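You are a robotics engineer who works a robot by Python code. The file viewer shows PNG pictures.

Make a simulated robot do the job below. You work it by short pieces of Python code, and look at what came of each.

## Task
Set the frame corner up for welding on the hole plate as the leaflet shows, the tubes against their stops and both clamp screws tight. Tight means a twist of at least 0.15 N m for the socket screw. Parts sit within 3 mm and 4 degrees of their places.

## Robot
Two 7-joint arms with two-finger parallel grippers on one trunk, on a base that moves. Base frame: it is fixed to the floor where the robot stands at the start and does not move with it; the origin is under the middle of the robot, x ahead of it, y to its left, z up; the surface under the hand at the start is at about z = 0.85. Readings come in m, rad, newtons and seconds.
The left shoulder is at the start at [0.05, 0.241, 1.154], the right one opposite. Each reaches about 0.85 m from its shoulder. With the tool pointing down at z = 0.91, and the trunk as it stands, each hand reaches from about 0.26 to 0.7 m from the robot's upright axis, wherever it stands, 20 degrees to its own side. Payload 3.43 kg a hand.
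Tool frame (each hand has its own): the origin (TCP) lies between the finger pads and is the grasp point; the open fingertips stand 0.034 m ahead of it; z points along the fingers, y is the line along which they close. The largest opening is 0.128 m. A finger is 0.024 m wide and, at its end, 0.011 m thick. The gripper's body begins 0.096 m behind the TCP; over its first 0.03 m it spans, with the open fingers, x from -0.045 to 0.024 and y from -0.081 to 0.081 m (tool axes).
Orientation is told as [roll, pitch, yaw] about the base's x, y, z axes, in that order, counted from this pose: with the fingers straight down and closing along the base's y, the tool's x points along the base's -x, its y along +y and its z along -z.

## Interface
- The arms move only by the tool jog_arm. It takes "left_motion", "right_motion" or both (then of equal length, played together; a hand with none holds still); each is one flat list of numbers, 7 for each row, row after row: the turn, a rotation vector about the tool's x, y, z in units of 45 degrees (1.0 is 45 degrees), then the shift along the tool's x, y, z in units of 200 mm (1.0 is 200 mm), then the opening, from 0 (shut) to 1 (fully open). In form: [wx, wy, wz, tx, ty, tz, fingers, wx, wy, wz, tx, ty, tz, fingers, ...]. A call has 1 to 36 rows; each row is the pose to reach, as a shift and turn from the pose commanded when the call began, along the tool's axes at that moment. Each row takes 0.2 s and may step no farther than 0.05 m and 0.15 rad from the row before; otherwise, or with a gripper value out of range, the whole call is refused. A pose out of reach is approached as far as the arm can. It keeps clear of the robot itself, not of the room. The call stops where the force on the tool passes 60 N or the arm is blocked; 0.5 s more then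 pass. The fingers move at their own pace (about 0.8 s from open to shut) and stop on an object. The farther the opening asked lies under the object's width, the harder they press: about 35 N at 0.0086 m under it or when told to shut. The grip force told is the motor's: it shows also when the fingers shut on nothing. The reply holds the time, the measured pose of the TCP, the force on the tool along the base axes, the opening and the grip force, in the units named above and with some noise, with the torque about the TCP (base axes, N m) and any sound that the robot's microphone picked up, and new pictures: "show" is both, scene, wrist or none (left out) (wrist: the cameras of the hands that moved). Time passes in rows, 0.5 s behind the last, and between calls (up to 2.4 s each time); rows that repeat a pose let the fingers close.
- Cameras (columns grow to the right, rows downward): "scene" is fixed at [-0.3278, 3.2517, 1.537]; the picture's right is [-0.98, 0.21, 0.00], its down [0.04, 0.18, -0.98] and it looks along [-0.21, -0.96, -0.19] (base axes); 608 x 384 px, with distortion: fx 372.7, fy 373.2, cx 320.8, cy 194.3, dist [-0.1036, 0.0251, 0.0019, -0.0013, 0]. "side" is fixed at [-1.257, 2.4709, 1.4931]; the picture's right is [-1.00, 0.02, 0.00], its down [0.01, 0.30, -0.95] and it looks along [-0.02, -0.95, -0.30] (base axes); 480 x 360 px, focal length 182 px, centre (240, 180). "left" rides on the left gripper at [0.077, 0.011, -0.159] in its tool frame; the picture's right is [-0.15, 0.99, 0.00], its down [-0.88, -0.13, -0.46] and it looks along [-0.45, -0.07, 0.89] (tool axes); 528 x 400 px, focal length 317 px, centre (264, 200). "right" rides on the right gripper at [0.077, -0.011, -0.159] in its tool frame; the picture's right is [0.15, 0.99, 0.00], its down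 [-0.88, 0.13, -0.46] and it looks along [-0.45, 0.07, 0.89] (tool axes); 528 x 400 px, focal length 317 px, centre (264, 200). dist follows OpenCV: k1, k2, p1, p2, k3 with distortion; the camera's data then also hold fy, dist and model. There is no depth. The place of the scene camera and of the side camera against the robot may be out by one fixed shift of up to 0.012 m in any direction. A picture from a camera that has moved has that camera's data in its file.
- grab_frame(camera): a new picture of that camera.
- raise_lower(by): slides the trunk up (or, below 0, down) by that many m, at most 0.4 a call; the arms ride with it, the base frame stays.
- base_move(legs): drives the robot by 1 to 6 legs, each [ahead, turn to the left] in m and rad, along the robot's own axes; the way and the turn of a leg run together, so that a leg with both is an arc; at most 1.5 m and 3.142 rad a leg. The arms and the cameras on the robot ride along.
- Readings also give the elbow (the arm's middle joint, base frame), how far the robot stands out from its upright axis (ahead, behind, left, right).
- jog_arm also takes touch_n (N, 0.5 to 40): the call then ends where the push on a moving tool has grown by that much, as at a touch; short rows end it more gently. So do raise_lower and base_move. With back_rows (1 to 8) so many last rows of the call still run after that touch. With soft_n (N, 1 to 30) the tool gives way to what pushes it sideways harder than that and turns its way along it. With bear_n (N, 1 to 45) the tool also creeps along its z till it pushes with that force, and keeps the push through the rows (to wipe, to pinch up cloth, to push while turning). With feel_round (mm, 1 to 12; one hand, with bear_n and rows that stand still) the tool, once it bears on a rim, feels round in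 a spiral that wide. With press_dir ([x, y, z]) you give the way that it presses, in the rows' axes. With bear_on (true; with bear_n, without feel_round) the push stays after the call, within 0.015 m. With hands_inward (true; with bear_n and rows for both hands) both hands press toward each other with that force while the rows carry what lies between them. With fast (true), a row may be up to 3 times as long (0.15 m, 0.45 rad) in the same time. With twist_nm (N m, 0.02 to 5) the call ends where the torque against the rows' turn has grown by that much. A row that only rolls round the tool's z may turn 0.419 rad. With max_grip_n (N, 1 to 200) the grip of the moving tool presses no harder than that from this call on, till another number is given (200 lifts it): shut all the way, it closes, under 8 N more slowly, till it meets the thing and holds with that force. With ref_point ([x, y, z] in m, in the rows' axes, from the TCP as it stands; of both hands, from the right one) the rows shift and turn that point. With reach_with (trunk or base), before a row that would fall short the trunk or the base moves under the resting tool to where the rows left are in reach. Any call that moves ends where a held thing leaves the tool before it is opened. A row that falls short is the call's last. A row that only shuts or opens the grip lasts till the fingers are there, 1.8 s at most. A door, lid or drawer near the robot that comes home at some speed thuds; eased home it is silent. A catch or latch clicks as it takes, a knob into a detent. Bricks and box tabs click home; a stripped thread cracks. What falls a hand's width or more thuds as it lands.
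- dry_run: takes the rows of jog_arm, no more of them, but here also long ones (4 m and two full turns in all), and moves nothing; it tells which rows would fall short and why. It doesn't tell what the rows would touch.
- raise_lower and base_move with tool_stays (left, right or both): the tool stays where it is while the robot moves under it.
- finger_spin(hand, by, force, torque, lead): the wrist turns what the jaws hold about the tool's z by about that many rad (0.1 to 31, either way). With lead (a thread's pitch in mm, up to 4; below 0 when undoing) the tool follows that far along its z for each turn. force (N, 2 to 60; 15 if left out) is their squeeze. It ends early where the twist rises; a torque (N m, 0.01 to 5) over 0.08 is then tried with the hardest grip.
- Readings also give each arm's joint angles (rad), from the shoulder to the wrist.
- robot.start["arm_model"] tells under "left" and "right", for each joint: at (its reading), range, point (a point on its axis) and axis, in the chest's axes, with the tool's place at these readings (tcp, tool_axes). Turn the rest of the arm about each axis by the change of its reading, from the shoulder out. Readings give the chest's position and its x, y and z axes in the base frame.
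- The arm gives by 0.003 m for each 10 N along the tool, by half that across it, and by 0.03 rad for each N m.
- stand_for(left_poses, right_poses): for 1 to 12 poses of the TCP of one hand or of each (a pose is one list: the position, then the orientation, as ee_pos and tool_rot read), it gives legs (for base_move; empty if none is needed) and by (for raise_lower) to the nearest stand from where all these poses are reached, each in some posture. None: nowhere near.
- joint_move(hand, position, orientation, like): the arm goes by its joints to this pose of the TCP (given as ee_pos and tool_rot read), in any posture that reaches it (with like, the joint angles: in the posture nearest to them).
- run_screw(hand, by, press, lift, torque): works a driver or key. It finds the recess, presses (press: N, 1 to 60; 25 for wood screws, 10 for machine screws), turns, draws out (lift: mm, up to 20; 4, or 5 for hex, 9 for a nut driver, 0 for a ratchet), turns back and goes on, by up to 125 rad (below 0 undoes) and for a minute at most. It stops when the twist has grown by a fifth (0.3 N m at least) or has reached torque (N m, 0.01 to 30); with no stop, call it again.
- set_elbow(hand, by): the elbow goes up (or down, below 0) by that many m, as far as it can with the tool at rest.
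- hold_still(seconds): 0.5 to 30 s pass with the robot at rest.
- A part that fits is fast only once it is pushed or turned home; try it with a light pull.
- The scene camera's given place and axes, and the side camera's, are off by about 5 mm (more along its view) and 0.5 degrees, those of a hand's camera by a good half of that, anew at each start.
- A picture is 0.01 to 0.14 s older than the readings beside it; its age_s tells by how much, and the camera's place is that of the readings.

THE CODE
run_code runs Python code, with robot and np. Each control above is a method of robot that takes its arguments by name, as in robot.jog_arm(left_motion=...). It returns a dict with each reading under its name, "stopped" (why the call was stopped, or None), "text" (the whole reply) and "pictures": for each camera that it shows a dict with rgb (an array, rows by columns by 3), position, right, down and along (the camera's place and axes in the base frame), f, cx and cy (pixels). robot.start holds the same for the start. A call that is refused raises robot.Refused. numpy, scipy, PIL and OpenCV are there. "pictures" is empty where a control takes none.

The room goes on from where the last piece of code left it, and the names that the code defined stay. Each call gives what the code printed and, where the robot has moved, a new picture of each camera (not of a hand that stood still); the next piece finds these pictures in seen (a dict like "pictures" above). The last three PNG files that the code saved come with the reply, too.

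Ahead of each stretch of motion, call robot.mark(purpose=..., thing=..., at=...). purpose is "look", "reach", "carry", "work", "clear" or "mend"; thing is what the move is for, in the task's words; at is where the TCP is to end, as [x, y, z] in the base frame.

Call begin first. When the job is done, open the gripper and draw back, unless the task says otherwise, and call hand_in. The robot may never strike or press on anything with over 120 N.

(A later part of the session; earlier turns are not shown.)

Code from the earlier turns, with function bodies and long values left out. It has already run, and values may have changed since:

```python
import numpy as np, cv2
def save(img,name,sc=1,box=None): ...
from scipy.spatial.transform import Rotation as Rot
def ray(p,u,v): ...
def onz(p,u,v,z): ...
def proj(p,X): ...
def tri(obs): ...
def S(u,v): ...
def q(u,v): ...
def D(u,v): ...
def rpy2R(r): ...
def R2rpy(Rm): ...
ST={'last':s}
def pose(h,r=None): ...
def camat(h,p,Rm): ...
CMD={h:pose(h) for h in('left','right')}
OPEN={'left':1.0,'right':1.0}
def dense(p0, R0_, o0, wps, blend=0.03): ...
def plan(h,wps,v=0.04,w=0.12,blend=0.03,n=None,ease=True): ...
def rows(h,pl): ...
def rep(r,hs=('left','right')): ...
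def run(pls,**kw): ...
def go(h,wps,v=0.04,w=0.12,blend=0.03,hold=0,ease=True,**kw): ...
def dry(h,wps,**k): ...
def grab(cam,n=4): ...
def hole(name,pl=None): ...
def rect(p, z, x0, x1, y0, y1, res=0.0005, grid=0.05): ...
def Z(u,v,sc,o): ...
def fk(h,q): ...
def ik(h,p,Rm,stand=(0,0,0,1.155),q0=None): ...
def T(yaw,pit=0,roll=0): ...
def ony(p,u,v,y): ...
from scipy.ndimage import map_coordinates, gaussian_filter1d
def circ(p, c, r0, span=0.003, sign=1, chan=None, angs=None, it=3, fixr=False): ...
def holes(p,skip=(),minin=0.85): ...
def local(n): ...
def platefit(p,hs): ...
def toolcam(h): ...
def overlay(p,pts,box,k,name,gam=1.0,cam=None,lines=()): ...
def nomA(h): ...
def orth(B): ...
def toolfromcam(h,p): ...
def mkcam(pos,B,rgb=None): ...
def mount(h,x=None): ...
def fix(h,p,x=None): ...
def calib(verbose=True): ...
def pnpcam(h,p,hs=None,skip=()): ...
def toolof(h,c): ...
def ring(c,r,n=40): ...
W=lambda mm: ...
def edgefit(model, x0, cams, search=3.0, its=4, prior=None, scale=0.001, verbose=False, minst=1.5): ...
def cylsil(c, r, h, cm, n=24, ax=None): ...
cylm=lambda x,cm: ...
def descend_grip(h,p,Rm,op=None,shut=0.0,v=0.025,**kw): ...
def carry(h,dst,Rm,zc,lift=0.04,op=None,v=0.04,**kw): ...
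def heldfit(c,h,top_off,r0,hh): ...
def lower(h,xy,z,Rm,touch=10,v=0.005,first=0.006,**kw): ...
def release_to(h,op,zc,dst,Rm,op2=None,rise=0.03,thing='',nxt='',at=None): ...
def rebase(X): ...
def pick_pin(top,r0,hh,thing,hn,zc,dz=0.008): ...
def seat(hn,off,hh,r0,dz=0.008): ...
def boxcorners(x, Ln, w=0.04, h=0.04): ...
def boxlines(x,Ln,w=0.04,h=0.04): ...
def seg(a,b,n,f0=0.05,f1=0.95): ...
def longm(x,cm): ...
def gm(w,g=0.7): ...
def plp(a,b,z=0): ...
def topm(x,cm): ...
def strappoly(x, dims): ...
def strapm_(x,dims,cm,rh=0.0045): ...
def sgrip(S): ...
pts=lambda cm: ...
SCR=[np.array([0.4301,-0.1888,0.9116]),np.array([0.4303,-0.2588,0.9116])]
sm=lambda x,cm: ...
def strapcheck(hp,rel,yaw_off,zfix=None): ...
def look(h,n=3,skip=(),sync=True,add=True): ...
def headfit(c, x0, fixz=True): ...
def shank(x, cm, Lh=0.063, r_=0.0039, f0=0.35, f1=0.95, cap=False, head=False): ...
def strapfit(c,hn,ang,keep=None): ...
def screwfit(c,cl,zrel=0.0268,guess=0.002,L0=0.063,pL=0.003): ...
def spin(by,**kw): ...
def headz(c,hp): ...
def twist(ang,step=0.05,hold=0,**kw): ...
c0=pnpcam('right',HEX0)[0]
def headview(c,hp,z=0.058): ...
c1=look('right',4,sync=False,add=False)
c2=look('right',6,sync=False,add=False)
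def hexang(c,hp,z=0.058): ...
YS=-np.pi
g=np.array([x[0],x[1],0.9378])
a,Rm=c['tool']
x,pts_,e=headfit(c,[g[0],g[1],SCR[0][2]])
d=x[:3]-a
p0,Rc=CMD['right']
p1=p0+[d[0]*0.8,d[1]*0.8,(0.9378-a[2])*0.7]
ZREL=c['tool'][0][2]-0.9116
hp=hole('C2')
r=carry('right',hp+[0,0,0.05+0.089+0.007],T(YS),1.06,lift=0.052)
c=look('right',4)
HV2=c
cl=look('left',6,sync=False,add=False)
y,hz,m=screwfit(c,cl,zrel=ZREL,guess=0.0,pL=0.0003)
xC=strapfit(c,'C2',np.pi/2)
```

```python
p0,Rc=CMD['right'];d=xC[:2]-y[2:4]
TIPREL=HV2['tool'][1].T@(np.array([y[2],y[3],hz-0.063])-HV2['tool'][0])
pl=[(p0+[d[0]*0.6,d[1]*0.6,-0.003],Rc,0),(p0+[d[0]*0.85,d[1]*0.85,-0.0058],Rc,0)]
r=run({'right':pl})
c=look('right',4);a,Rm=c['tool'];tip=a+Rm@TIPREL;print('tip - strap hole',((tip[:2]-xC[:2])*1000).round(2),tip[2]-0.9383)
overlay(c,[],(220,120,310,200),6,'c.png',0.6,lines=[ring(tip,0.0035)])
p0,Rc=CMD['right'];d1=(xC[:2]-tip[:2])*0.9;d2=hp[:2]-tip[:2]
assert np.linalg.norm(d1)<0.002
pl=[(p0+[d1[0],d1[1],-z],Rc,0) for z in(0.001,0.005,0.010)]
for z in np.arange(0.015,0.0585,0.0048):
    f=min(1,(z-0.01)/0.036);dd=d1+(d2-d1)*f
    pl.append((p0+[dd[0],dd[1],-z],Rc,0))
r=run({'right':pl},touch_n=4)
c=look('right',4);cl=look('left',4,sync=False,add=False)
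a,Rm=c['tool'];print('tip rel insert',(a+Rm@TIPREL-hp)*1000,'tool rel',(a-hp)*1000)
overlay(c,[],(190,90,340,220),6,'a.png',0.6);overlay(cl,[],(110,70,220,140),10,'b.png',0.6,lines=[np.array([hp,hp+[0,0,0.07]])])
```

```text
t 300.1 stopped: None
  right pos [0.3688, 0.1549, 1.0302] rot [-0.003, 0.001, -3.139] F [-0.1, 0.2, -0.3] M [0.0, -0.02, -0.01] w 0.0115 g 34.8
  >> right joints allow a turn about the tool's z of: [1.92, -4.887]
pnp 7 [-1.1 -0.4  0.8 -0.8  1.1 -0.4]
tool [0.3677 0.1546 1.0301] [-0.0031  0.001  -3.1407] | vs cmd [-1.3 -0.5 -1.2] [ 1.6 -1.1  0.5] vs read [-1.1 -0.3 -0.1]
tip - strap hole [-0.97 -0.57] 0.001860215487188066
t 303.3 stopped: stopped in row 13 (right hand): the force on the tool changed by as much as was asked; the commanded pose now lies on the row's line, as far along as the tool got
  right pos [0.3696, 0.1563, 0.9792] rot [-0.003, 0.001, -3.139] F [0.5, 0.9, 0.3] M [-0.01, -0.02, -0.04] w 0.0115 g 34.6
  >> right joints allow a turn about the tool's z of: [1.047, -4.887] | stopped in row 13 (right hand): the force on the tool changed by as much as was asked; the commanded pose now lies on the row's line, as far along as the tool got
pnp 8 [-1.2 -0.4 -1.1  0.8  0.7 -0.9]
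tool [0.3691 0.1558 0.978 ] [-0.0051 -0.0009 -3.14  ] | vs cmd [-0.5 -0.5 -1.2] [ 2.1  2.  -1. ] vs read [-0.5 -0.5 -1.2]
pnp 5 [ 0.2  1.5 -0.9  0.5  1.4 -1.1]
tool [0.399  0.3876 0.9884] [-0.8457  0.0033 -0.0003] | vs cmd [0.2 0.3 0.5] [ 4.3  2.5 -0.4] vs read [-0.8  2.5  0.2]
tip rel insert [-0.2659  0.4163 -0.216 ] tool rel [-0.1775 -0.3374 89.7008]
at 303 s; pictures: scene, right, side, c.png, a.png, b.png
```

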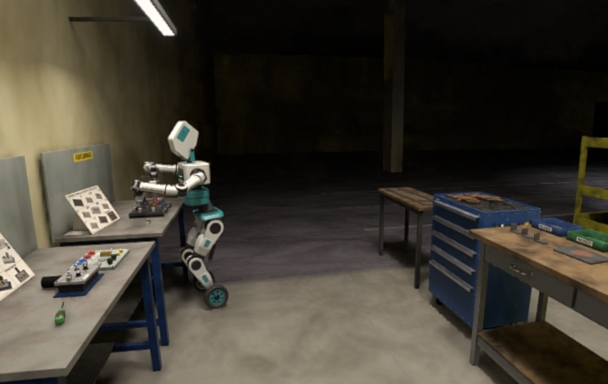

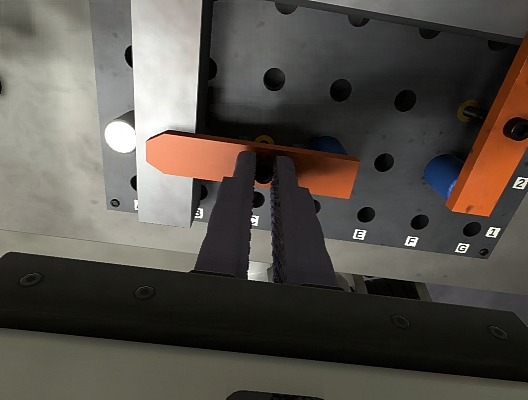

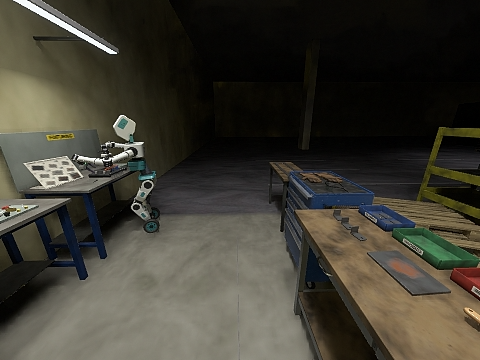

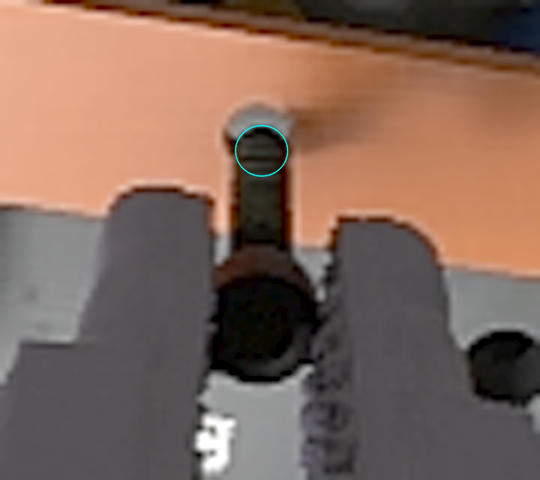

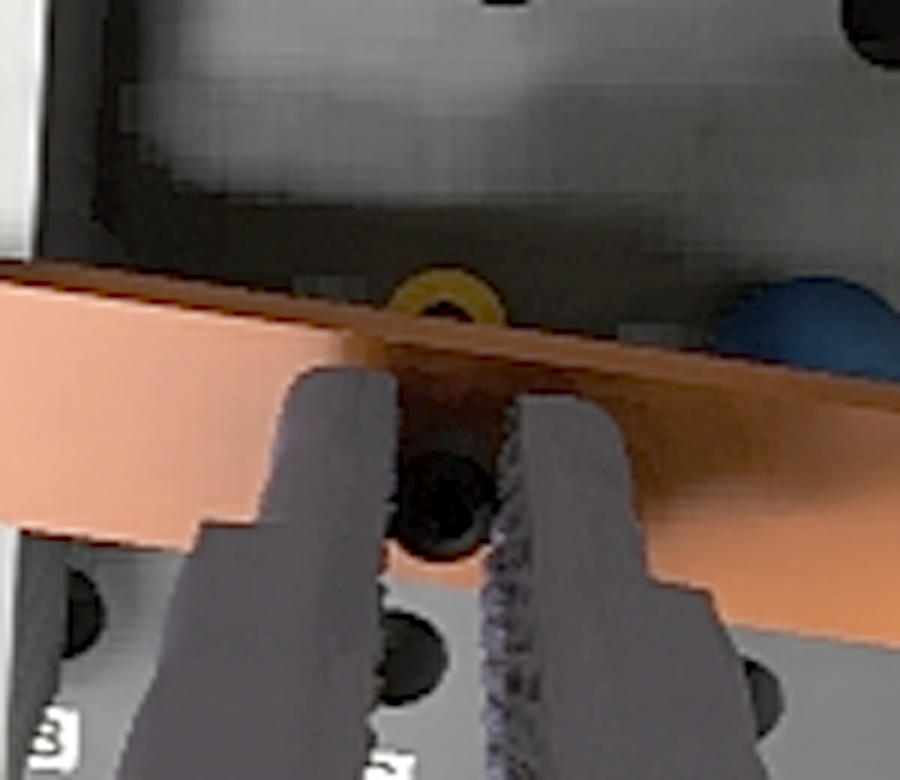

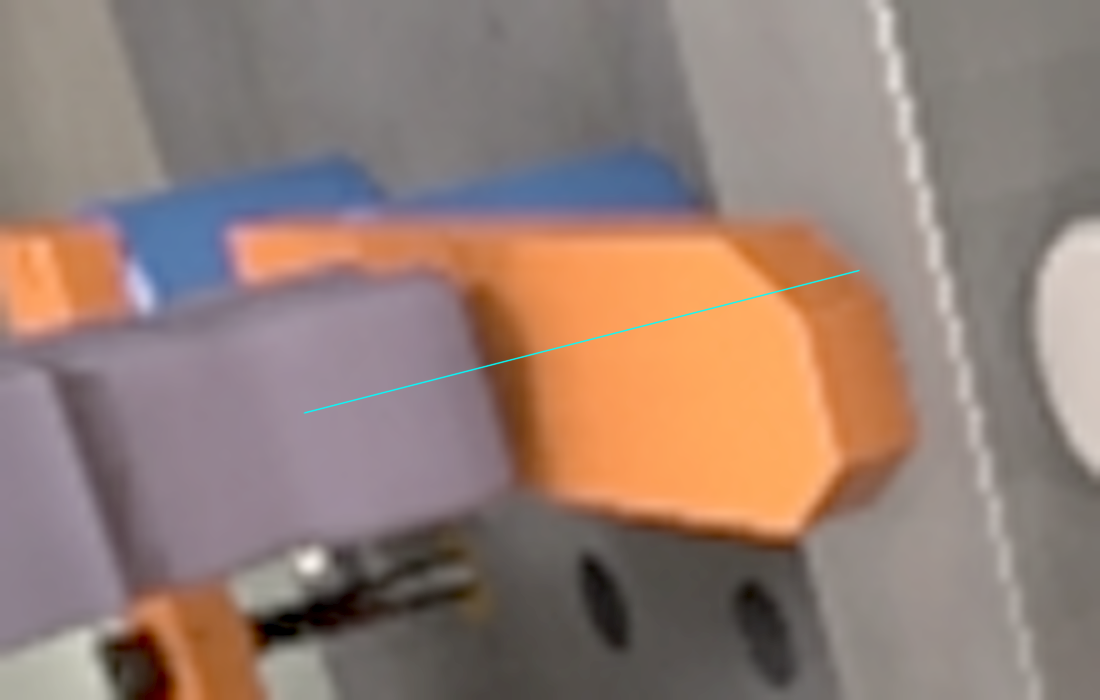

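```python
robot.mark(purpose='work',thing='clamp screw at C2',at=[hp[0],hp[1],0.974])
r=spin(15,force=15,lead=1.25)
c=look('right',4);cl=look('left',4,sync=False,add=False)
zh=headz(c,hp);x=strapfit(c,'C2',np.pi/2);print(r['right_joint angles'])
overlay(c,[],(190,90,340,220),6,'a.png',0.6,lines=[ring(hp+[0,0,0.058],0.0064)]);overlay(cl,[],(130,80,190,125),18,'b.png',0.7,lines=[ring(hp+[0,0,0.058],0.0064),ring(hp+[0,0,0.05],0.0064)])
```

```text
t 356.0 stopped: None
  right pos [0.3711, 0.1561, 0.9777] rot [-0.003, 0.001, -2.449] F [0.1, 0.0, -0.7] M [-0.01, 0.0, 0.02] w 0.02 g 0.1
  >> ['fingers rolled: 14.992', 'strokes: 6']
pnp 5 [-0.4 -0.8 -0.8  0.7  0.7 -1.3]
tool [0.3701 0.156  0.9765] [-0.0037  0.0017 -2.4493] | vs cmd [-1.  -0.1 -1.2] [ 1.  -0.  -0.3] vs read [-1.  -0.1 -1.2]
pnp 4 [ 0.3  1.5 -0.9  0.3  1.6 -1.3]
tool [0.3991 0.3875 0.9885] [-0.8457  0.0034 -0.0004] | vs cmd [0.2 0.3 0.6] [ 4.3  2.6 -0.5] vs read [-0.7  2.4  0.2]
head top over plate mm 60.059506023713126 0.1 | if seated, xy off [-0.52 -0.8 ]
strap C2 off [-0.38 -0.63] ang 0.0069 0.2
[1.66, 0.175, -1.457, 1.777, -1.457, 1.676, 1.279]
at 356 s; pictures: scene, right, side, a.png, b.png
```

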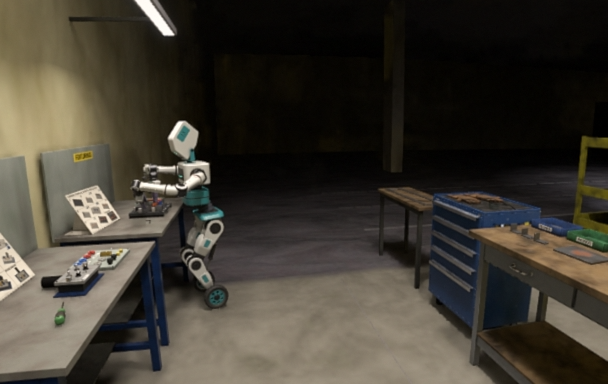

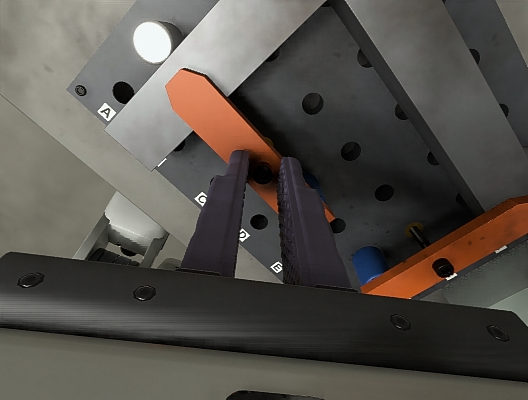

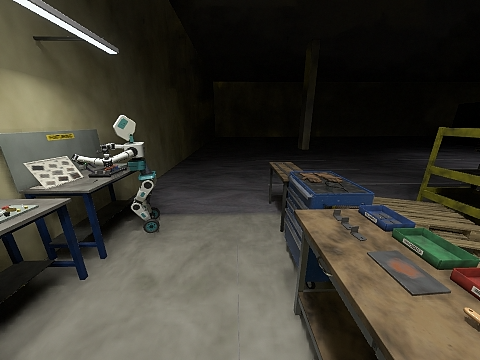

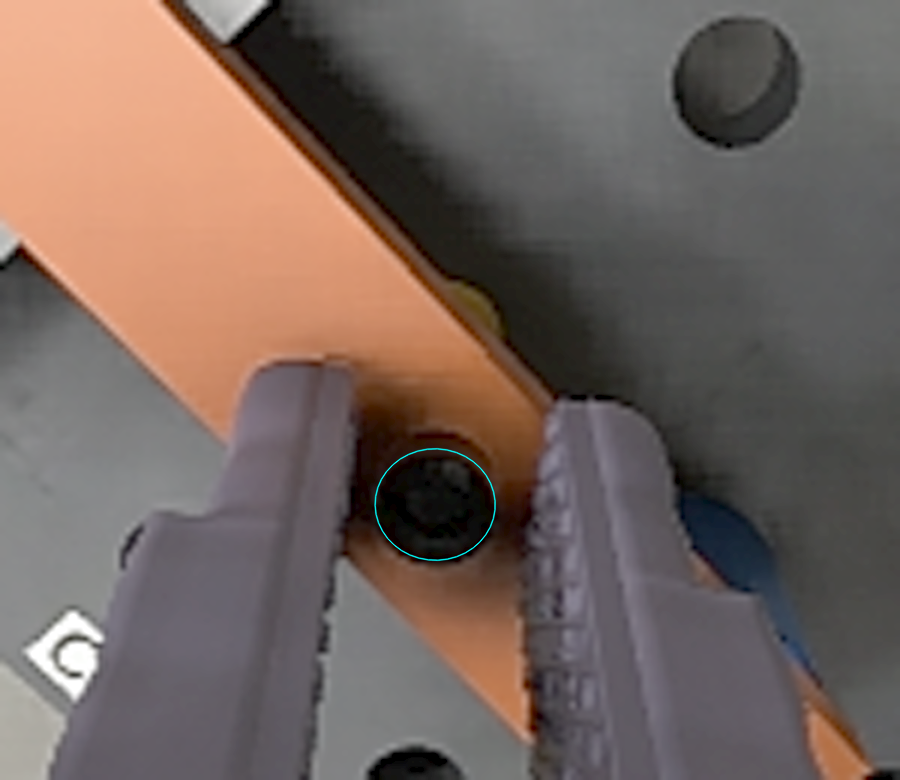

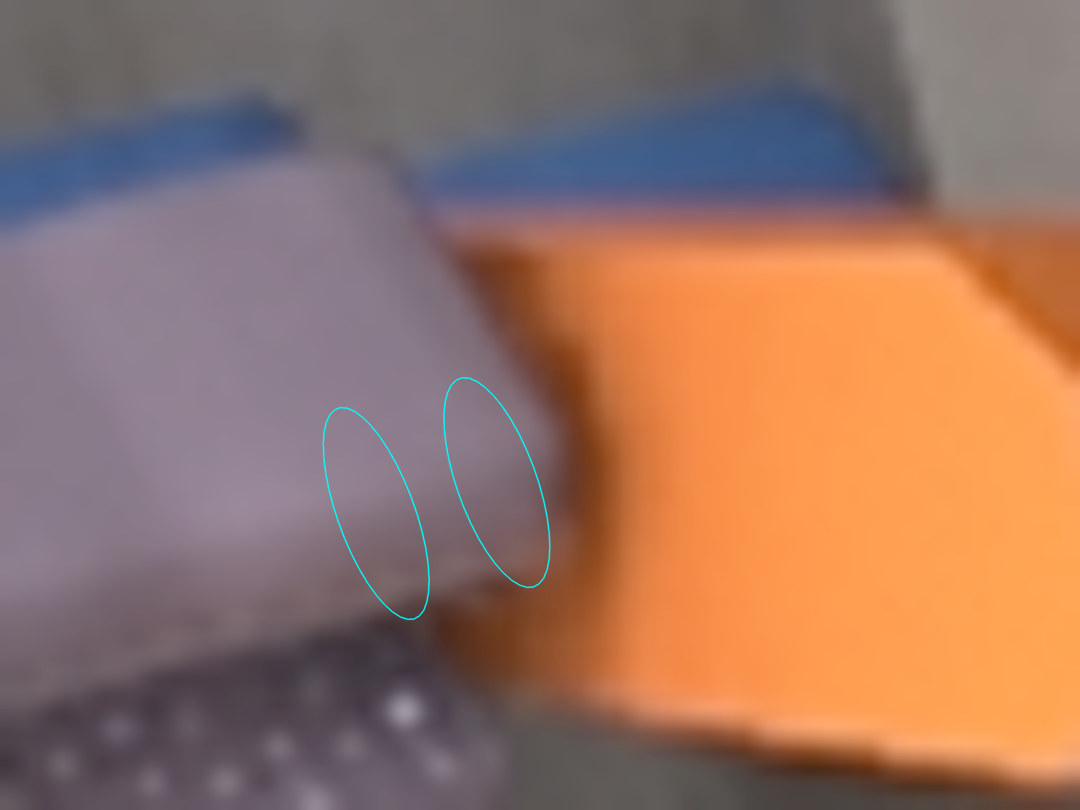

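```python
p0,Rc=CMD['right']
r=run({'right':[(p0+[-0.0006,0.0001,-0.0015],Rc,OPEN['right'])]})
r=spin(11,force=20,lead=1.25)
c=look('right',4);cl=look('left',4,sync=False,add=False);EC2=c
zh=headz(c,hp);x=strapfit(c,'C2',np.pi/2);print(r['right_joint angles'])
overlay(c,[],(190,90,340,220),6,'a.png',0.6,lines=[ring(hp+[0,0,0.058],0.0064)]);overlay(cl,[],(130,80,190,125),18,'b.png',0.7,lines=[ring(hp+[0,0,0.058],0.0064),ring(hp+[0,0,0.05],0.0064)])
```

```text
t 356.6 stopped: None
  right pos [0.3693, 0.1573, 0.9758] rot [-0.003, 0.001, -2.449] F [-0.1, 0.5, 0.8] M [0.0, -0.01, 0.02] w 0.02 g 0.1
  >> right joints allow a turn about the tool's z of: [1.745, -4.189]
t 400.0 stopped: None
  right pos [0.3691, 0.1566, 0.9725] rot [0.004, 0.007, -0.888] F [0.1, -0.1, -0.6] M [0.01, 0.01, -0.01] w 0.0199 g 0.0
  >> ['fingers rolled: 10.996', 'strokes: 5']
pnp 8 [ 1.1  0.2 -0.8 -0.4 -0.4 -0.5]
tool [0.3693 0.1562 0.9729] [ 0.0036  0.0072 -0.8886] | vs cmd [ 0.2 -0.4  0.4] [-0.1  0.4 -0.6] vs read [ 0.2 -0.4  0.4]
pnp 6 [ 0.2  1.4 -1.   0.2  1.3 -1.1]
tool [0.3991 0.3875 0.9885] [-0.8458  0.0031 -0.0003] | vs cmd [0.2 0.2 0.5] [ 4.2  2.3 -0.4] vs read [-0.7  2.4  0.2]
head top over plate mm 57.898467558362924 0.1 | if seated, xy off [-0.06  0.01]
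strap C2 off [-0.44 -0.48] ang 0.004 0.15
[1.606, 0.171, -1.412, 1.787, -1.503, 1.716, -0.272]
at 400 s; pictures: scene, right, side, a.png, b.png
```

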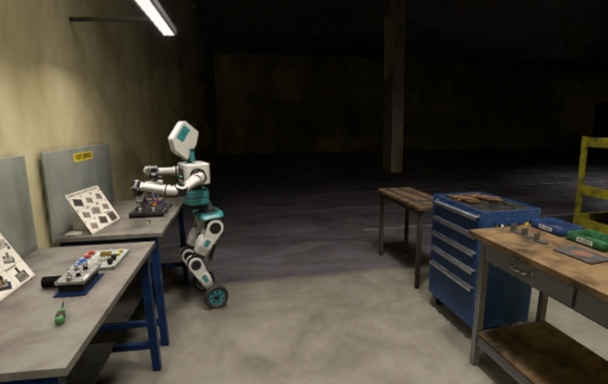

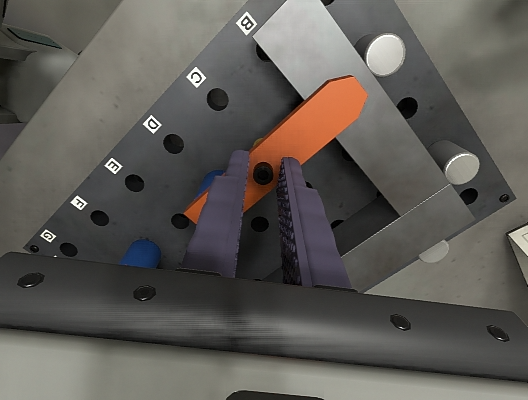

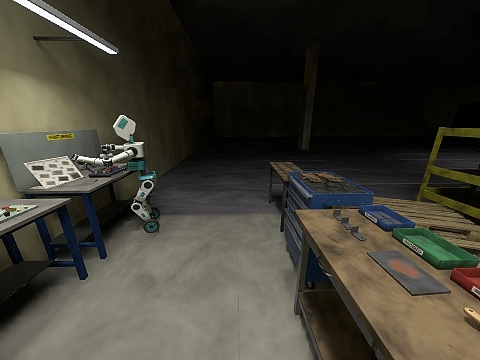

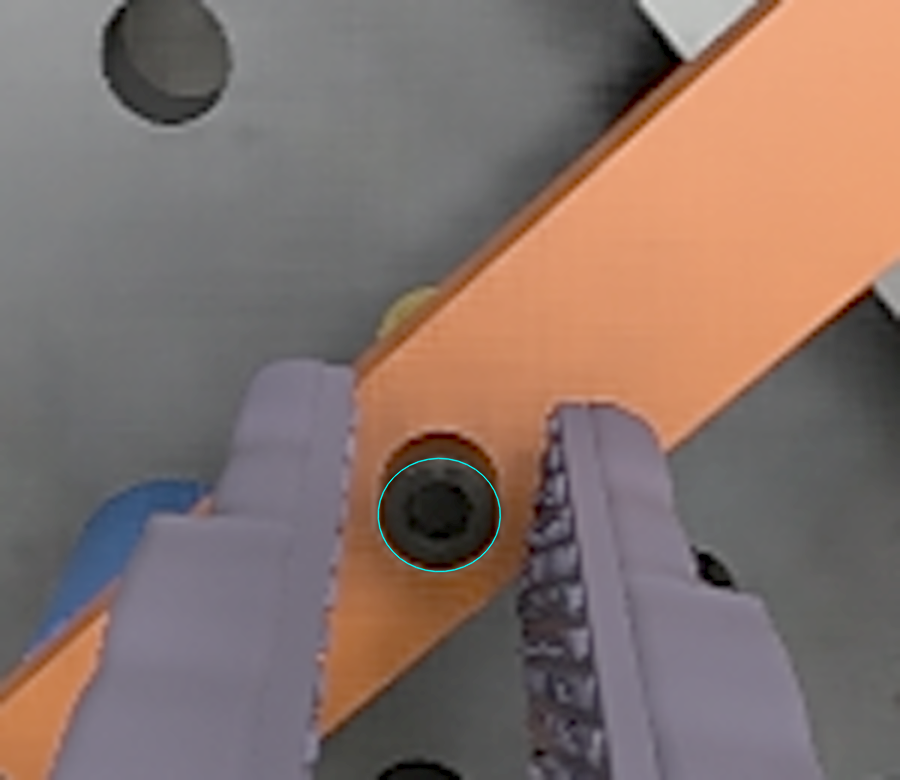

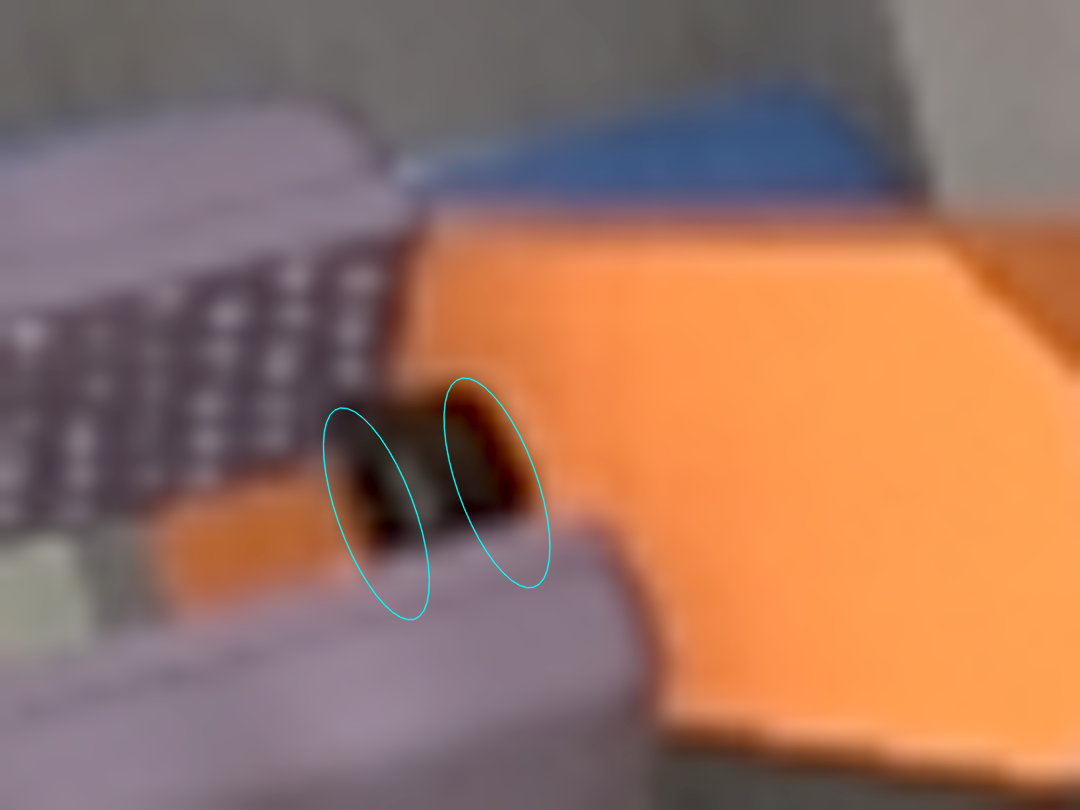

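```python
EC2=look('right',12,sync=False,add=False)
print(hexang(EC2,hp))
w=rect(EC2,hp[2]+0.058,hp[0]-0.009,hp[0]+0.009,hp[1]-0.009,hp[1]+0.009,0.00003,0).astype(float)
save(np.clip(w*3.5,0,255).astype(np.uint8),'a.png')
STAND=(0.0376,0.007,0.358,1.148)
KC=np.array([0.3665,0.3875,0.8513]);KA=np.radians(98.5)
a_=np.array([np.cos(KA),np.sin(KA),0]);l_=np.array([np.sin(KA),-np.cos(KA),0])
SG=0.058
gp=KC+SG*a_;gp[2]=0.8483+0.0008+0.0336
qL=np.array(ST['last']['left_joint angles']);qR=np.array(ST['last']['right_joint angles'])
q1,e,an=ik('left',gp,T(KA),STAND,qL);print('pick',q1,e,an)
def RL(phi):
    z=np.array([np.cos(phi),np.sin(phi),0]);y=np.array([0,0,1.]);return np.stack([np.cross(y,z),y,z],1)
for phi in(-90,-60,-45,-30,0):
  for K in([0.42,0.2,1.06],[0.45,0.22,1.06],[0.42,0.25,1.04]):
    R_=RL(np.radians(phi));K=np.array(K)
    pL=K-R_@[SG,0,0.0314]
    q2,e,an=ik('left',pL,R_,STAND,q1);el=Rot.from_euler('z',STAND[2]).apply(fk('left',q2)[2][3])+[STAND[0],STAND[1],STAND[3]]
    psi=np.radians(phi-90);pR=K-T(psi)@[0.009,0,0.0141]
    q0=qR.copy();q0[6]=-0.272-(psi+0.888)
    q3,e3,an3=ik('right',pR,T(psi),STAND,q0)
    print(phi,K,'L',q2.round(2),round(e,4),round(an,3),'elbow',el.round(2),'| R',q3.round(2),round(e3,4))
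```

```text
pnp 7 [ 1.   0.2 -0.6  0.1 -0.4 -0.1]
tool [0.3693 0.1563 0.9731] [ 0.0039  0.0075 -0.8882] | vs cmd [-0.   0.   0.2] [ 0.4  0.3 -0.1] vs read [ 0.2 -0.3  0.6]
(np.float64(15.075317463912102), np.float64(0.06666310774185981), np.float64(5.4894405612370285))
pick [ 1.1829  0.9897 -1.163   1.8095 -1.7568  1.695  -1.0153] 1.3129665545181768e-06 1.2659678967687786e-05
-90 [0.42 0.2  1.06] L [ 0.95  0.95 -1.02  1.71 -0.36  1.28  0.08] 0.0 0.0 elbow [0.07 0.53 1.04] | R [ 1.78  0.02 -1.31  1.38 -1.4   1.87  1.77] 0.0
-90 [0.45 0.22 1.06] L [ 0.98  0.86 -0.98  1.54 -0.4   1.38  0.1 ] 0.0 0.0 elbow [0.09 0.52 1.04] | R [ 1.79 -0.04 -1.33  1.19 -1.44  1.86  1.63] 0.0
-90 [0.42 0.25 1.04] L [ 0.94  0.97 -1.02  1.56 -0.34  1.44  0.  ] 0.0 0.0 elbow [0.06 0.54 1.05] | R [ 1.77 -0.13 -1.35  1.16 -1.46  1.82  1.69] 0.0
-60 [0.42 0.2  1.06] L [ 0.71  1.26 -0.96  2.27 -0.29  0.47 -0.04] 0.0 0.0 elbow [-0.03  0.55  1.07] | R [ 1.78  0.04 -1.31  1.4  -1.4   1.87  1.25] 0.0
-60 [0.45 0.22 1.06] L [ 0.75  1.19 -0.94  2.14 -0.35  0.55  0.04] 0.0 0.0 elbow [-0.01  0.55  1.06] | R [ 1.79 -0.02 -1.33  1.21 -1.44  1.87  1.11] 0.0
-60 [0.42 0.25 1.04] L [ 0.76  1.35 -1.06  2.14 -0.09  0.65 -0.26] 0.0 0.0 elbow [-0.04  0.55  1.09] | R [ 1.77 -0.12 -1.35  1.19 -1.46  1.82  1.17] 0.0
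-45 [0.42 0.2  1.06] L [ 0.63  1.27 -0.98  2.49 -0.43  0.    0.02] 0.0006 0.003 elbow [-0.03  0.55  1.07] | R [ 1.78  0.04 -1.31  1.4  -1.4   1.87  0.98] 0.0
-45 [0.45 0.22 1.06] L [ 0.69  1.23 -0.99  2.38 -0.54  0.08  0.17] 0.0 0.0 elbow [-0.02  0.55  1.06] | R [ 1.79 -0.01 -1.33  1.22 -1.44  1.87  0.85] 0.0
-45 [0.42 0.25 1.04] L [ 0.12  1.29 -0.47  2.38 -0.34  0.24 -0.1 ] 0.0 0.0 elbow [-0.08  0.54  1.06] | R [ 1.77 -0.11 -1.35  1.19 -1.46  1.83  0.91] 0.0
-30 [0.42 0.2  1.06] L [ 0.21  0.93 -0.66  2.49 -2.84  0.24  2.13] 0.0237 0.122 elbow [-0.03  0.5   0.96] | R [ 1.78  0.05 -1.31  1.4  -1.4   1.87  0.72] 0.0
-30 [0.45 0.22 1.06] L [ 0.13  0.74 -0.43  2.49  0.73 -0.49 -1.46] 0.0088 0.042 elbow [-0.03  0.46  0.92] | R [ 1.79 -0.01 -1.33  1.22 -1.44  1.87  0.59] 0.0
-30 [0.42 0.25 1.04] L [-0.08  0.99 -0.33  2.49  0.94 -0.2  -1.62] 0.0104 0.057 elbow [-0.09  0.49  0.97] | R [ 1.77 -0.11 -1.35  1.19 -1.46  1.83  0.65] 0.0
0 [0.42 0.2  1.06] L [-0.65 -0.38 -0.81  2.49 -0.42 -0.48 -1.92] 0.0145 0.065 elbow [-0.1   0.07  0.91] | R [ 1.78  0.06 -1.31  1.4  -1.4   1.87  0.18] 0.0
0 [0.45 0.22 1.06] L [-0.28 -0.21 -0.71  2.49 -0.45 -0.76 -1.59] 0.0075 0.027 elbow [-0.04  0.16  0.85] | R [ 1.79 -0.01 -1.33  1.21 -1.44  1.87  0.05] 0.0
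0 [0.42 0.25 1.04] L [-0.62 -0.38 -0.52  2.49  0.22 -0.45 -2.34] 0.0211 0.094 elbow [-0.1   0.08  0.91] | R [ 1.77 -0.1  -1.35  1.19 -1.46  1.83  0.11] 0.0
at 400 s; pictures: a.png
```

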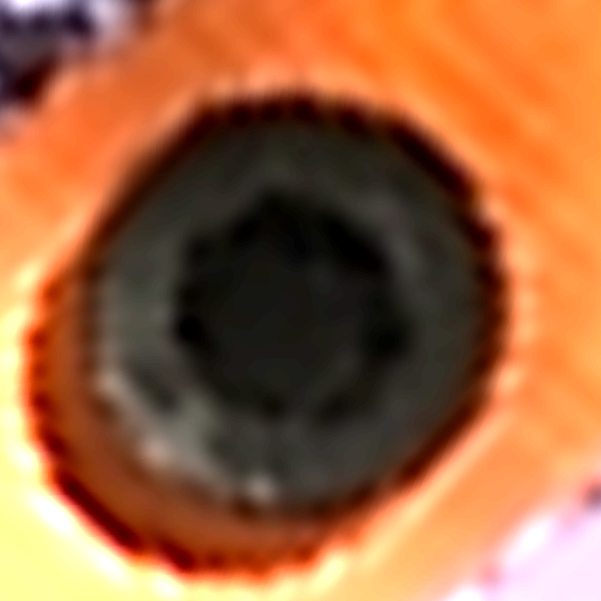

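```python
PHI=np.radians(-70);KH=np.array([0.44,0.24,1.05]);RLh=RL(PHI);PSI=PHI-np.pi/2
pLh=KH-RLh@[SG,0,0.0314];pRh=KH-T(PSI)@[0.009,0,0.0141]
pLb=pLh-RLh@[0,0,0.14]
for p_ in(pLh,pLb):
    q2,e,an=ik('left',p_,RLh,STAND,q1);el=Rot.from_euler('z',STAND[2]).apply(fk('left',q2)[2][3])+[STAND[0],STAND[1],STAND[3]];print(p_,q2.round(2),e,el)
print('view of heads from back pose',proj(camat('left',pLb,RLh),[hole('C2')+[0,0,0.058],hole('F3')+[0,0,0.058]]))
p0,Rc=CMD['right']
wR=[(p0+[0,0,0.03],Rc,W(24)),(p0+[0,0,0.07],Rc,W(24)),(pRh+[0,0,0.07],T(PSI),W(30))]
wL=[(np.array([0.375,0.43,0.99]),T(0.9,0,-0.3),W(34)),(gp+[0,0,0.06],T(KA),W(26))]
dry('right',wR);dry('left',wL)
```

```text
[0.3748 0.2497 1.05  ] [ 0.82  1.16 -0.99  1.93 -0.28  0.9  -0.03] 7.031844994159421e-07 [0.0038 0.5488 1.0618]
[0.3269 0.3812 1.05  ] [ 0.94  1.39 -1.15  1.66 -0.08  1.32 -0.2 ] 5.114452525223986e-07 [-0.0445  0.5555  1.1102]
view of heads from back pose [[188.0988 152.845 ]
 [208.3202 125.4411]]
19 every row is in reach
18 every row is in reach
at 400 s; pictures: scene, side
```

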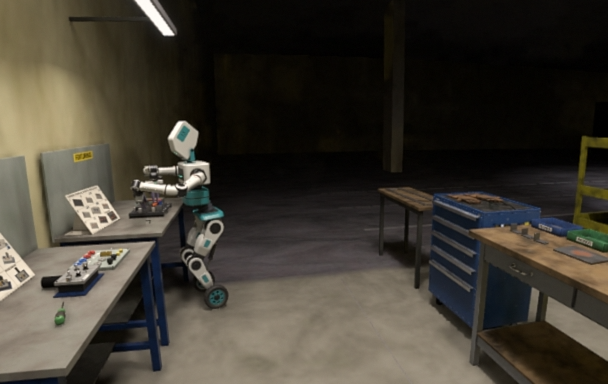

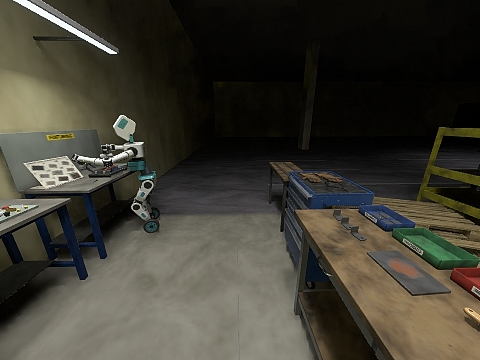

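```python
robot.mark(purpose='reach',thing='hex key',at=gp.tolist())
pr=plan('right',wR,blend=0.03);pl=plan('left',wL,blend=0.05,n=len(pr))
r=run({'right':pr,'left':pl})
c=look('left',4);HK=c
cr=look('right',4)
def keypts(K,A,n=12):
    # K corner, A: columns a (long arm), l (short leg)
    a,l=A;Rb=0.010
    P_=[K+a*t for t in np.linspace(0.091,Rb,n)]+[K+Rb*(a+l)-Rb*(l*np.cos(t)+a*np.sin(t)) for t in np.linspace(0,np.pi/2,8)[1:-1]]+[K+l*t for t in np.linspace(Rb,0.0335,6)]
    return np.array(P_)
overlay(c,keypts(KC,(a_,l_)),(150,20,350,260),5,'a.png',0.9)
save(rect(c,0.8513,0.33,0.42,0.36,0.5,0.00012,0.01),'b.png')
```

```text
t 404.4 stopped: None
  right pos [0.4289, 0.2395, 1.1348] rot [0.01, -0.001, -2.786] F [-0.4, -0.1, -0.9] M [0.0, -0.02, -0.04] w 0.0288 g 0.1
  left pos [0.359, 0.444, 0.9434] rot [0.001, -0.003, 1.725] F [-0.1, 0.2, 0.0] M [-0.01, -0.01, 0.0] w 0.0265 g 0.1
  >> left joints allow a turn about the tool's z of: [1.92, -4.014] | right joints allow a turn about the tool's z of: [1.92, -4.189]
tool [0.3575 0.443  0.9437] [ 0.0009 -0.0032  1.7253] | vs cmd [-0.5 -1.9  1. ] [3.  1.4 6.1] vs read [-1.5 -1.   0.3]
pnp 11 [-2.2 -1.7 -1.1 -0.   2.7 -0.6]
tool [0.4293 0.2383 1.1344] [ 0.0091  0.0005 -2.7866] | vs cmd [-2.2  1.4  0.3] [-8.3 -3.6  5.9] vs read [ 0.4 -1.2 -0.4]
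at 404 s; pictures: scene, right, left, side, a.png, b.png
```

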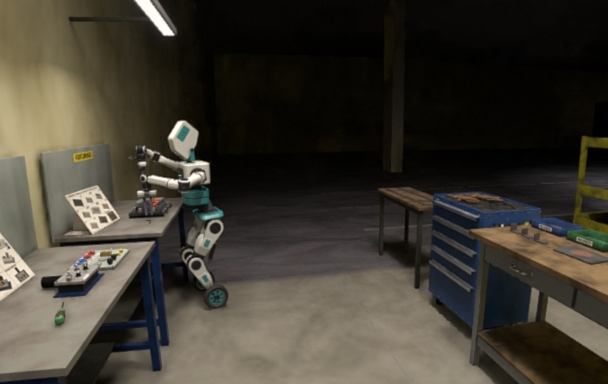

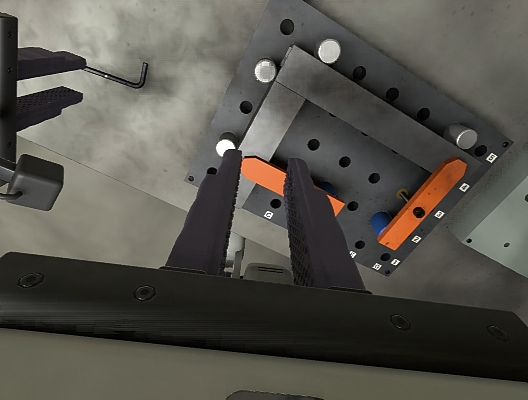

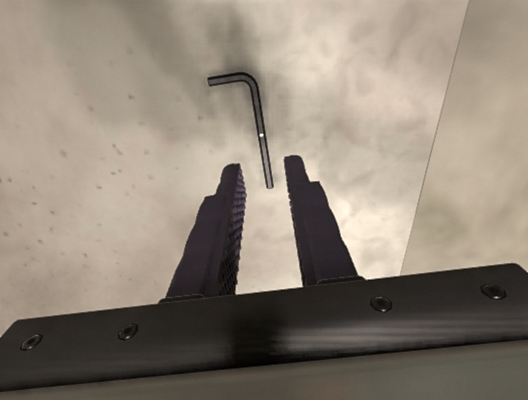

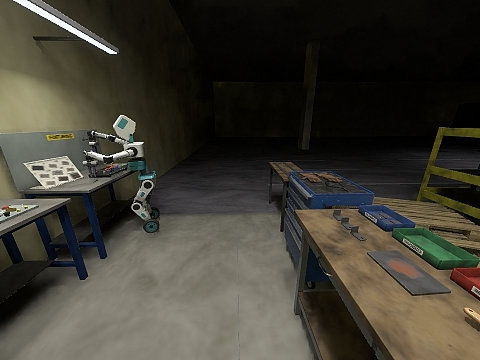

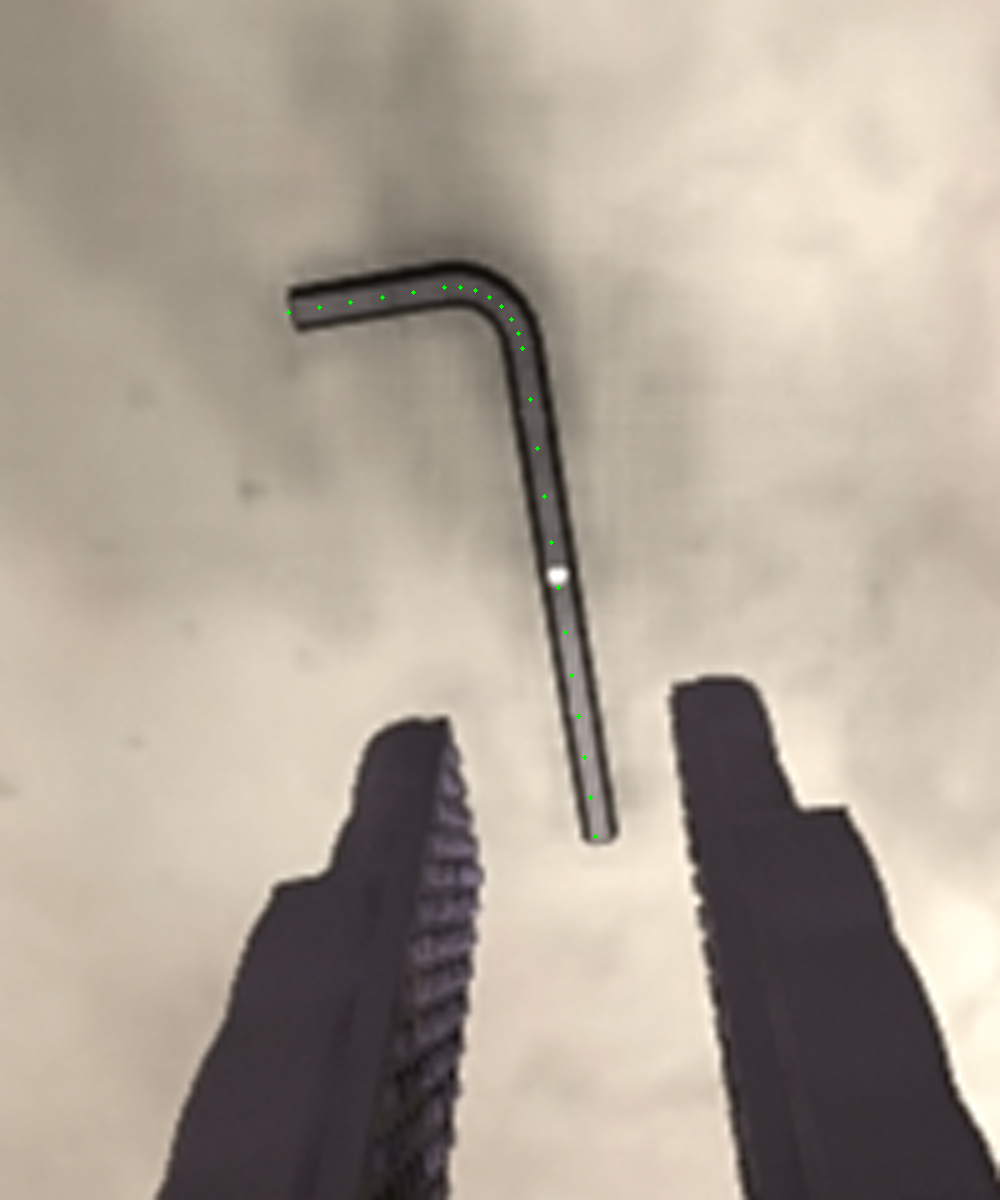

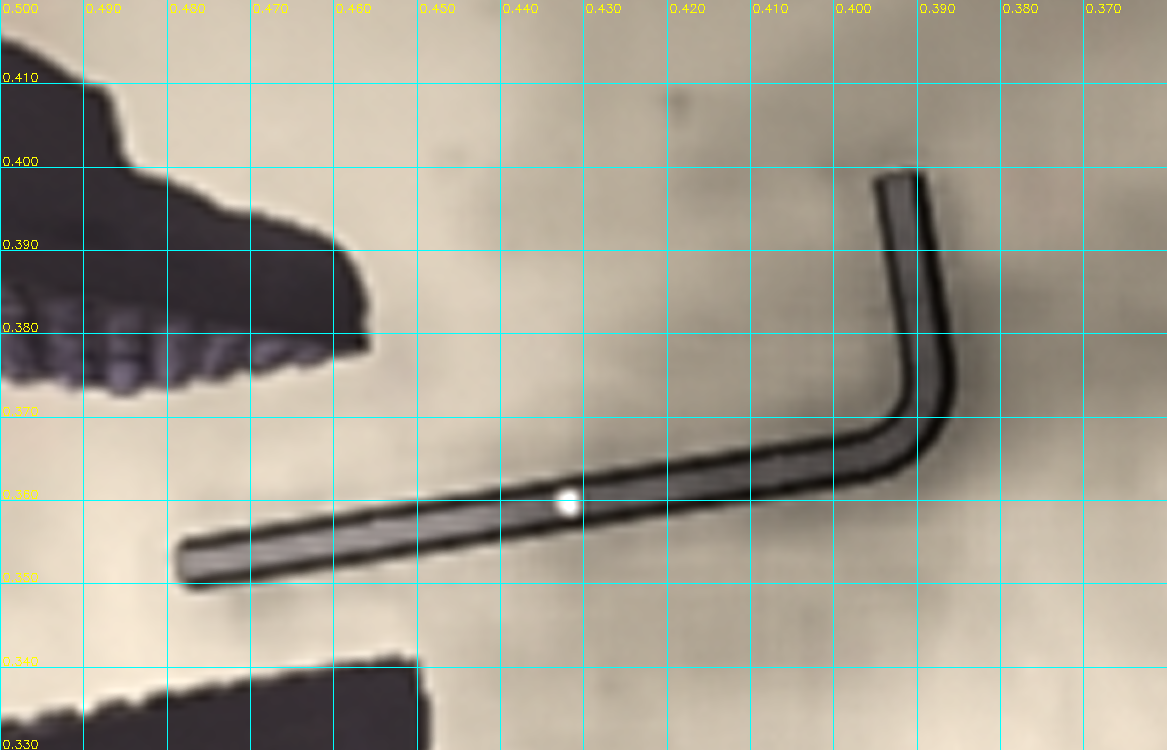

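```python
KC=np.array([0.3662,0.3873,0.8513]);gp=KC+SG*a_
p0,Rc=CMD['left'];Rk=T(KA)
r=go('left',[(np.array([gp[0],gp[1],0.91]),Rk,W(22)),(np.array([gp[0],gp[1],0.888]),Rk,W(20))],v=0.02)
pl=[(np.array([gp[0],gp[1],z]),Rk,W(20)) for z in np.arange(0.886,0.8785,-0.0015)]
r=run({'left':pl},touch_n=3)
c=look('left',4,sync=False);a,Rm=c['tool']
overlay(c,keypts(KC,(a_,l_)),(150,20,350,260),4,'a.png',0.9)
```

```text
t 405.8 stopped: None
  left pos [0.3575, 0.4457, 0.8877] rot [0.003, -0.004, 1.715] F [0.3, -0.9, -0.3] M [-0.01, 0.0, -0.06] w 0.0208 g 0.1
  >> left joints allow a turn about the tool's z of: [1.92, -4.014]
t 407.2 stopped: stopped in row 5 (left hand): the force on the tool changed by as much as was asked; the commanded pose now lies on the row's line, as far along as the tool got
  left pos [0.3587, 0.4449, 0.8846] rot [0.003, -0.004, 1.715] F [-0.2, 0.5, 0.9] M [0.02, -0.01, 0.01] w 0.0208 g 0.0
  >> left joints allow a turn about the tool's z of: [1.92, -4.014] | stopped in row 5 (left hand): the force on the tool changed by as much as was asked; the commanded pose now lies on the row's line, as far along as the tool got
tool [0.3597 0.4457 0.8853] [ 0.0016 -0.0018  1.7145] | vs cmd [1.  0.8 0.7] [-2.  -1.7 -0.5] vs read [1.  0.8 0.7]
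at 407 s; pictures: scene, left, side, a.png
```

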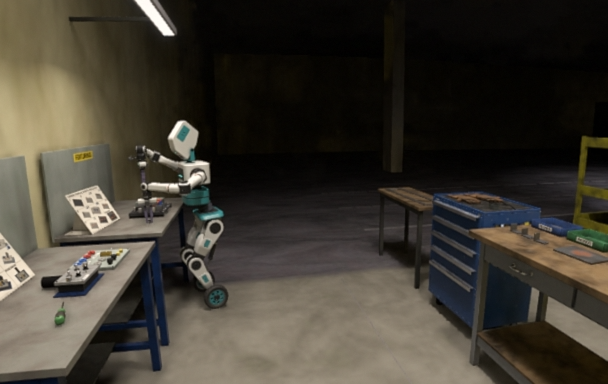

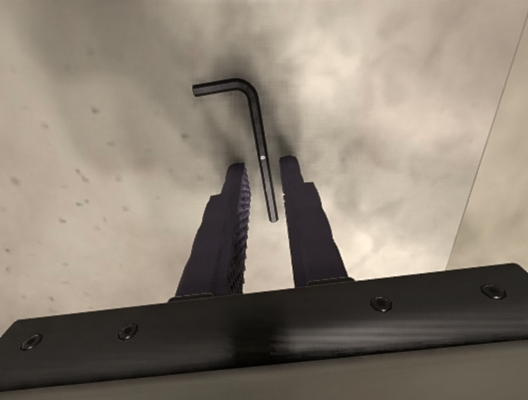

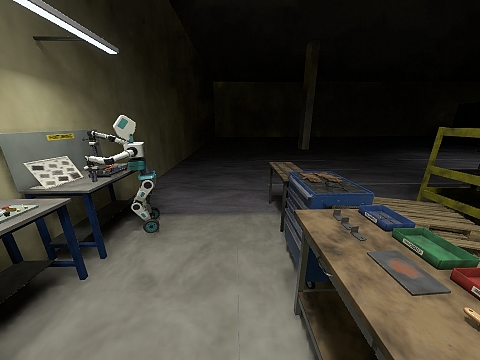

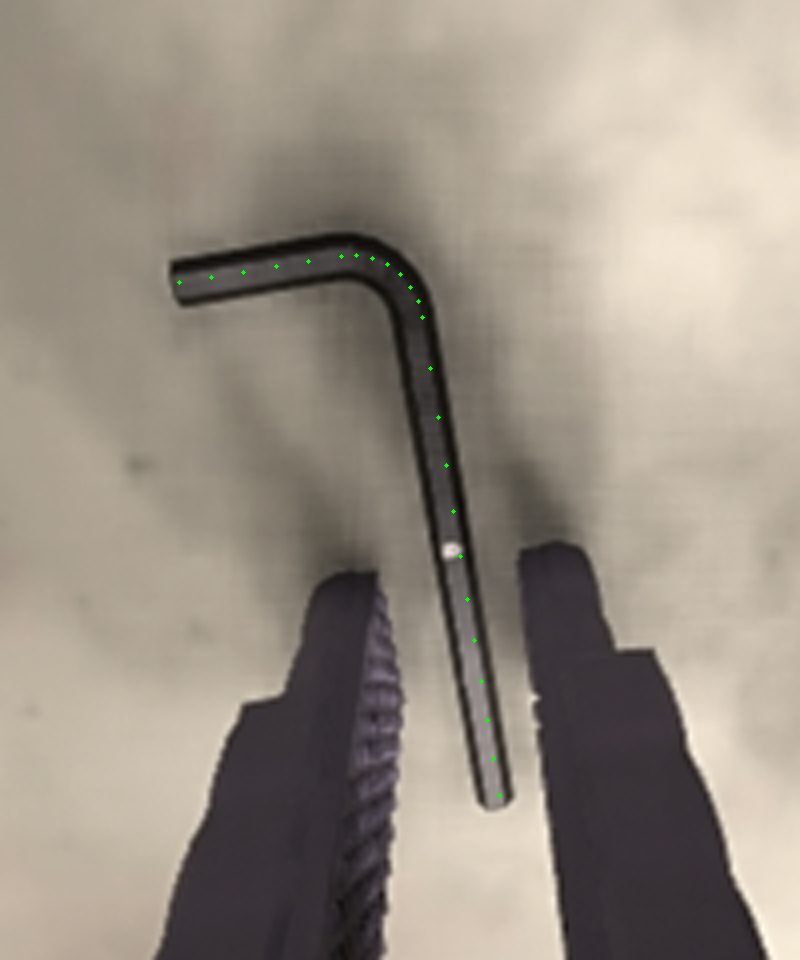

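```python
p0,Rc=CMD['left'];p1=p0+[-0.0003,0,0.0006]
r=run({'left':[(p1,Rc,W(16)),(p1,Rc,0)]})
c=look('left',3,sync=False);GK=c
robot.mark(purpose='carry',thing='hex key to the right hand',at=pLh.tolist())
r=run({'left':[(p1+[0,0,d],Rc,0) for d in(0.006,0.02,0.04)]})
c=look('left',3,sync=False);GK2=c
save(np.hstack([gm(GK['rgb'][50:250,170:330],0.9),gm(GK2['rgb'][50:250,170:330],0.9)]),'a.png',4.5)
```

```text
t 408.2 stopped: None
  left pos [0.3599, 0.4453, 0.8858] rot [0.003, -0.004, 1.715] F [0.7, 0.9, 1.2] M [-0.01, -0.03, 0.0] w 0.0058 g 35.6
  >> left joints allow a turn about the tool's z of: [1.92, -4.014]
tool [0.3581 0.4447 0.8855] [ 0.0025 -0.0007  1.715 ] | vs cmd [-0.3 -0.2  0.3] [-3.2 -0.9  0. ] vs read [-1.8 -0.6 -0.3]
t 409.3 stopped: None
  left pos [0.3602, 0.4449, 0.9264] rot [0.003, -0.004, 1.715] F [-0.5, -0.9, -0.8] M [0.0, 0.0, -0.01] w 0.0058 g 35.4
  >> left joints allow a turn about the tool's z of: [1.92, -4.014]
tool [0.3577 0.4442 0.9257] [ 0.0019 -0.0025  1.7163] | vs cmd [-0.7 -0.7  0.5] [-1.3 -1.3  1.3] vs read [-2.5 -0.7 -0.7]
at 409 s; pictures: scene, left, side, a.png
```

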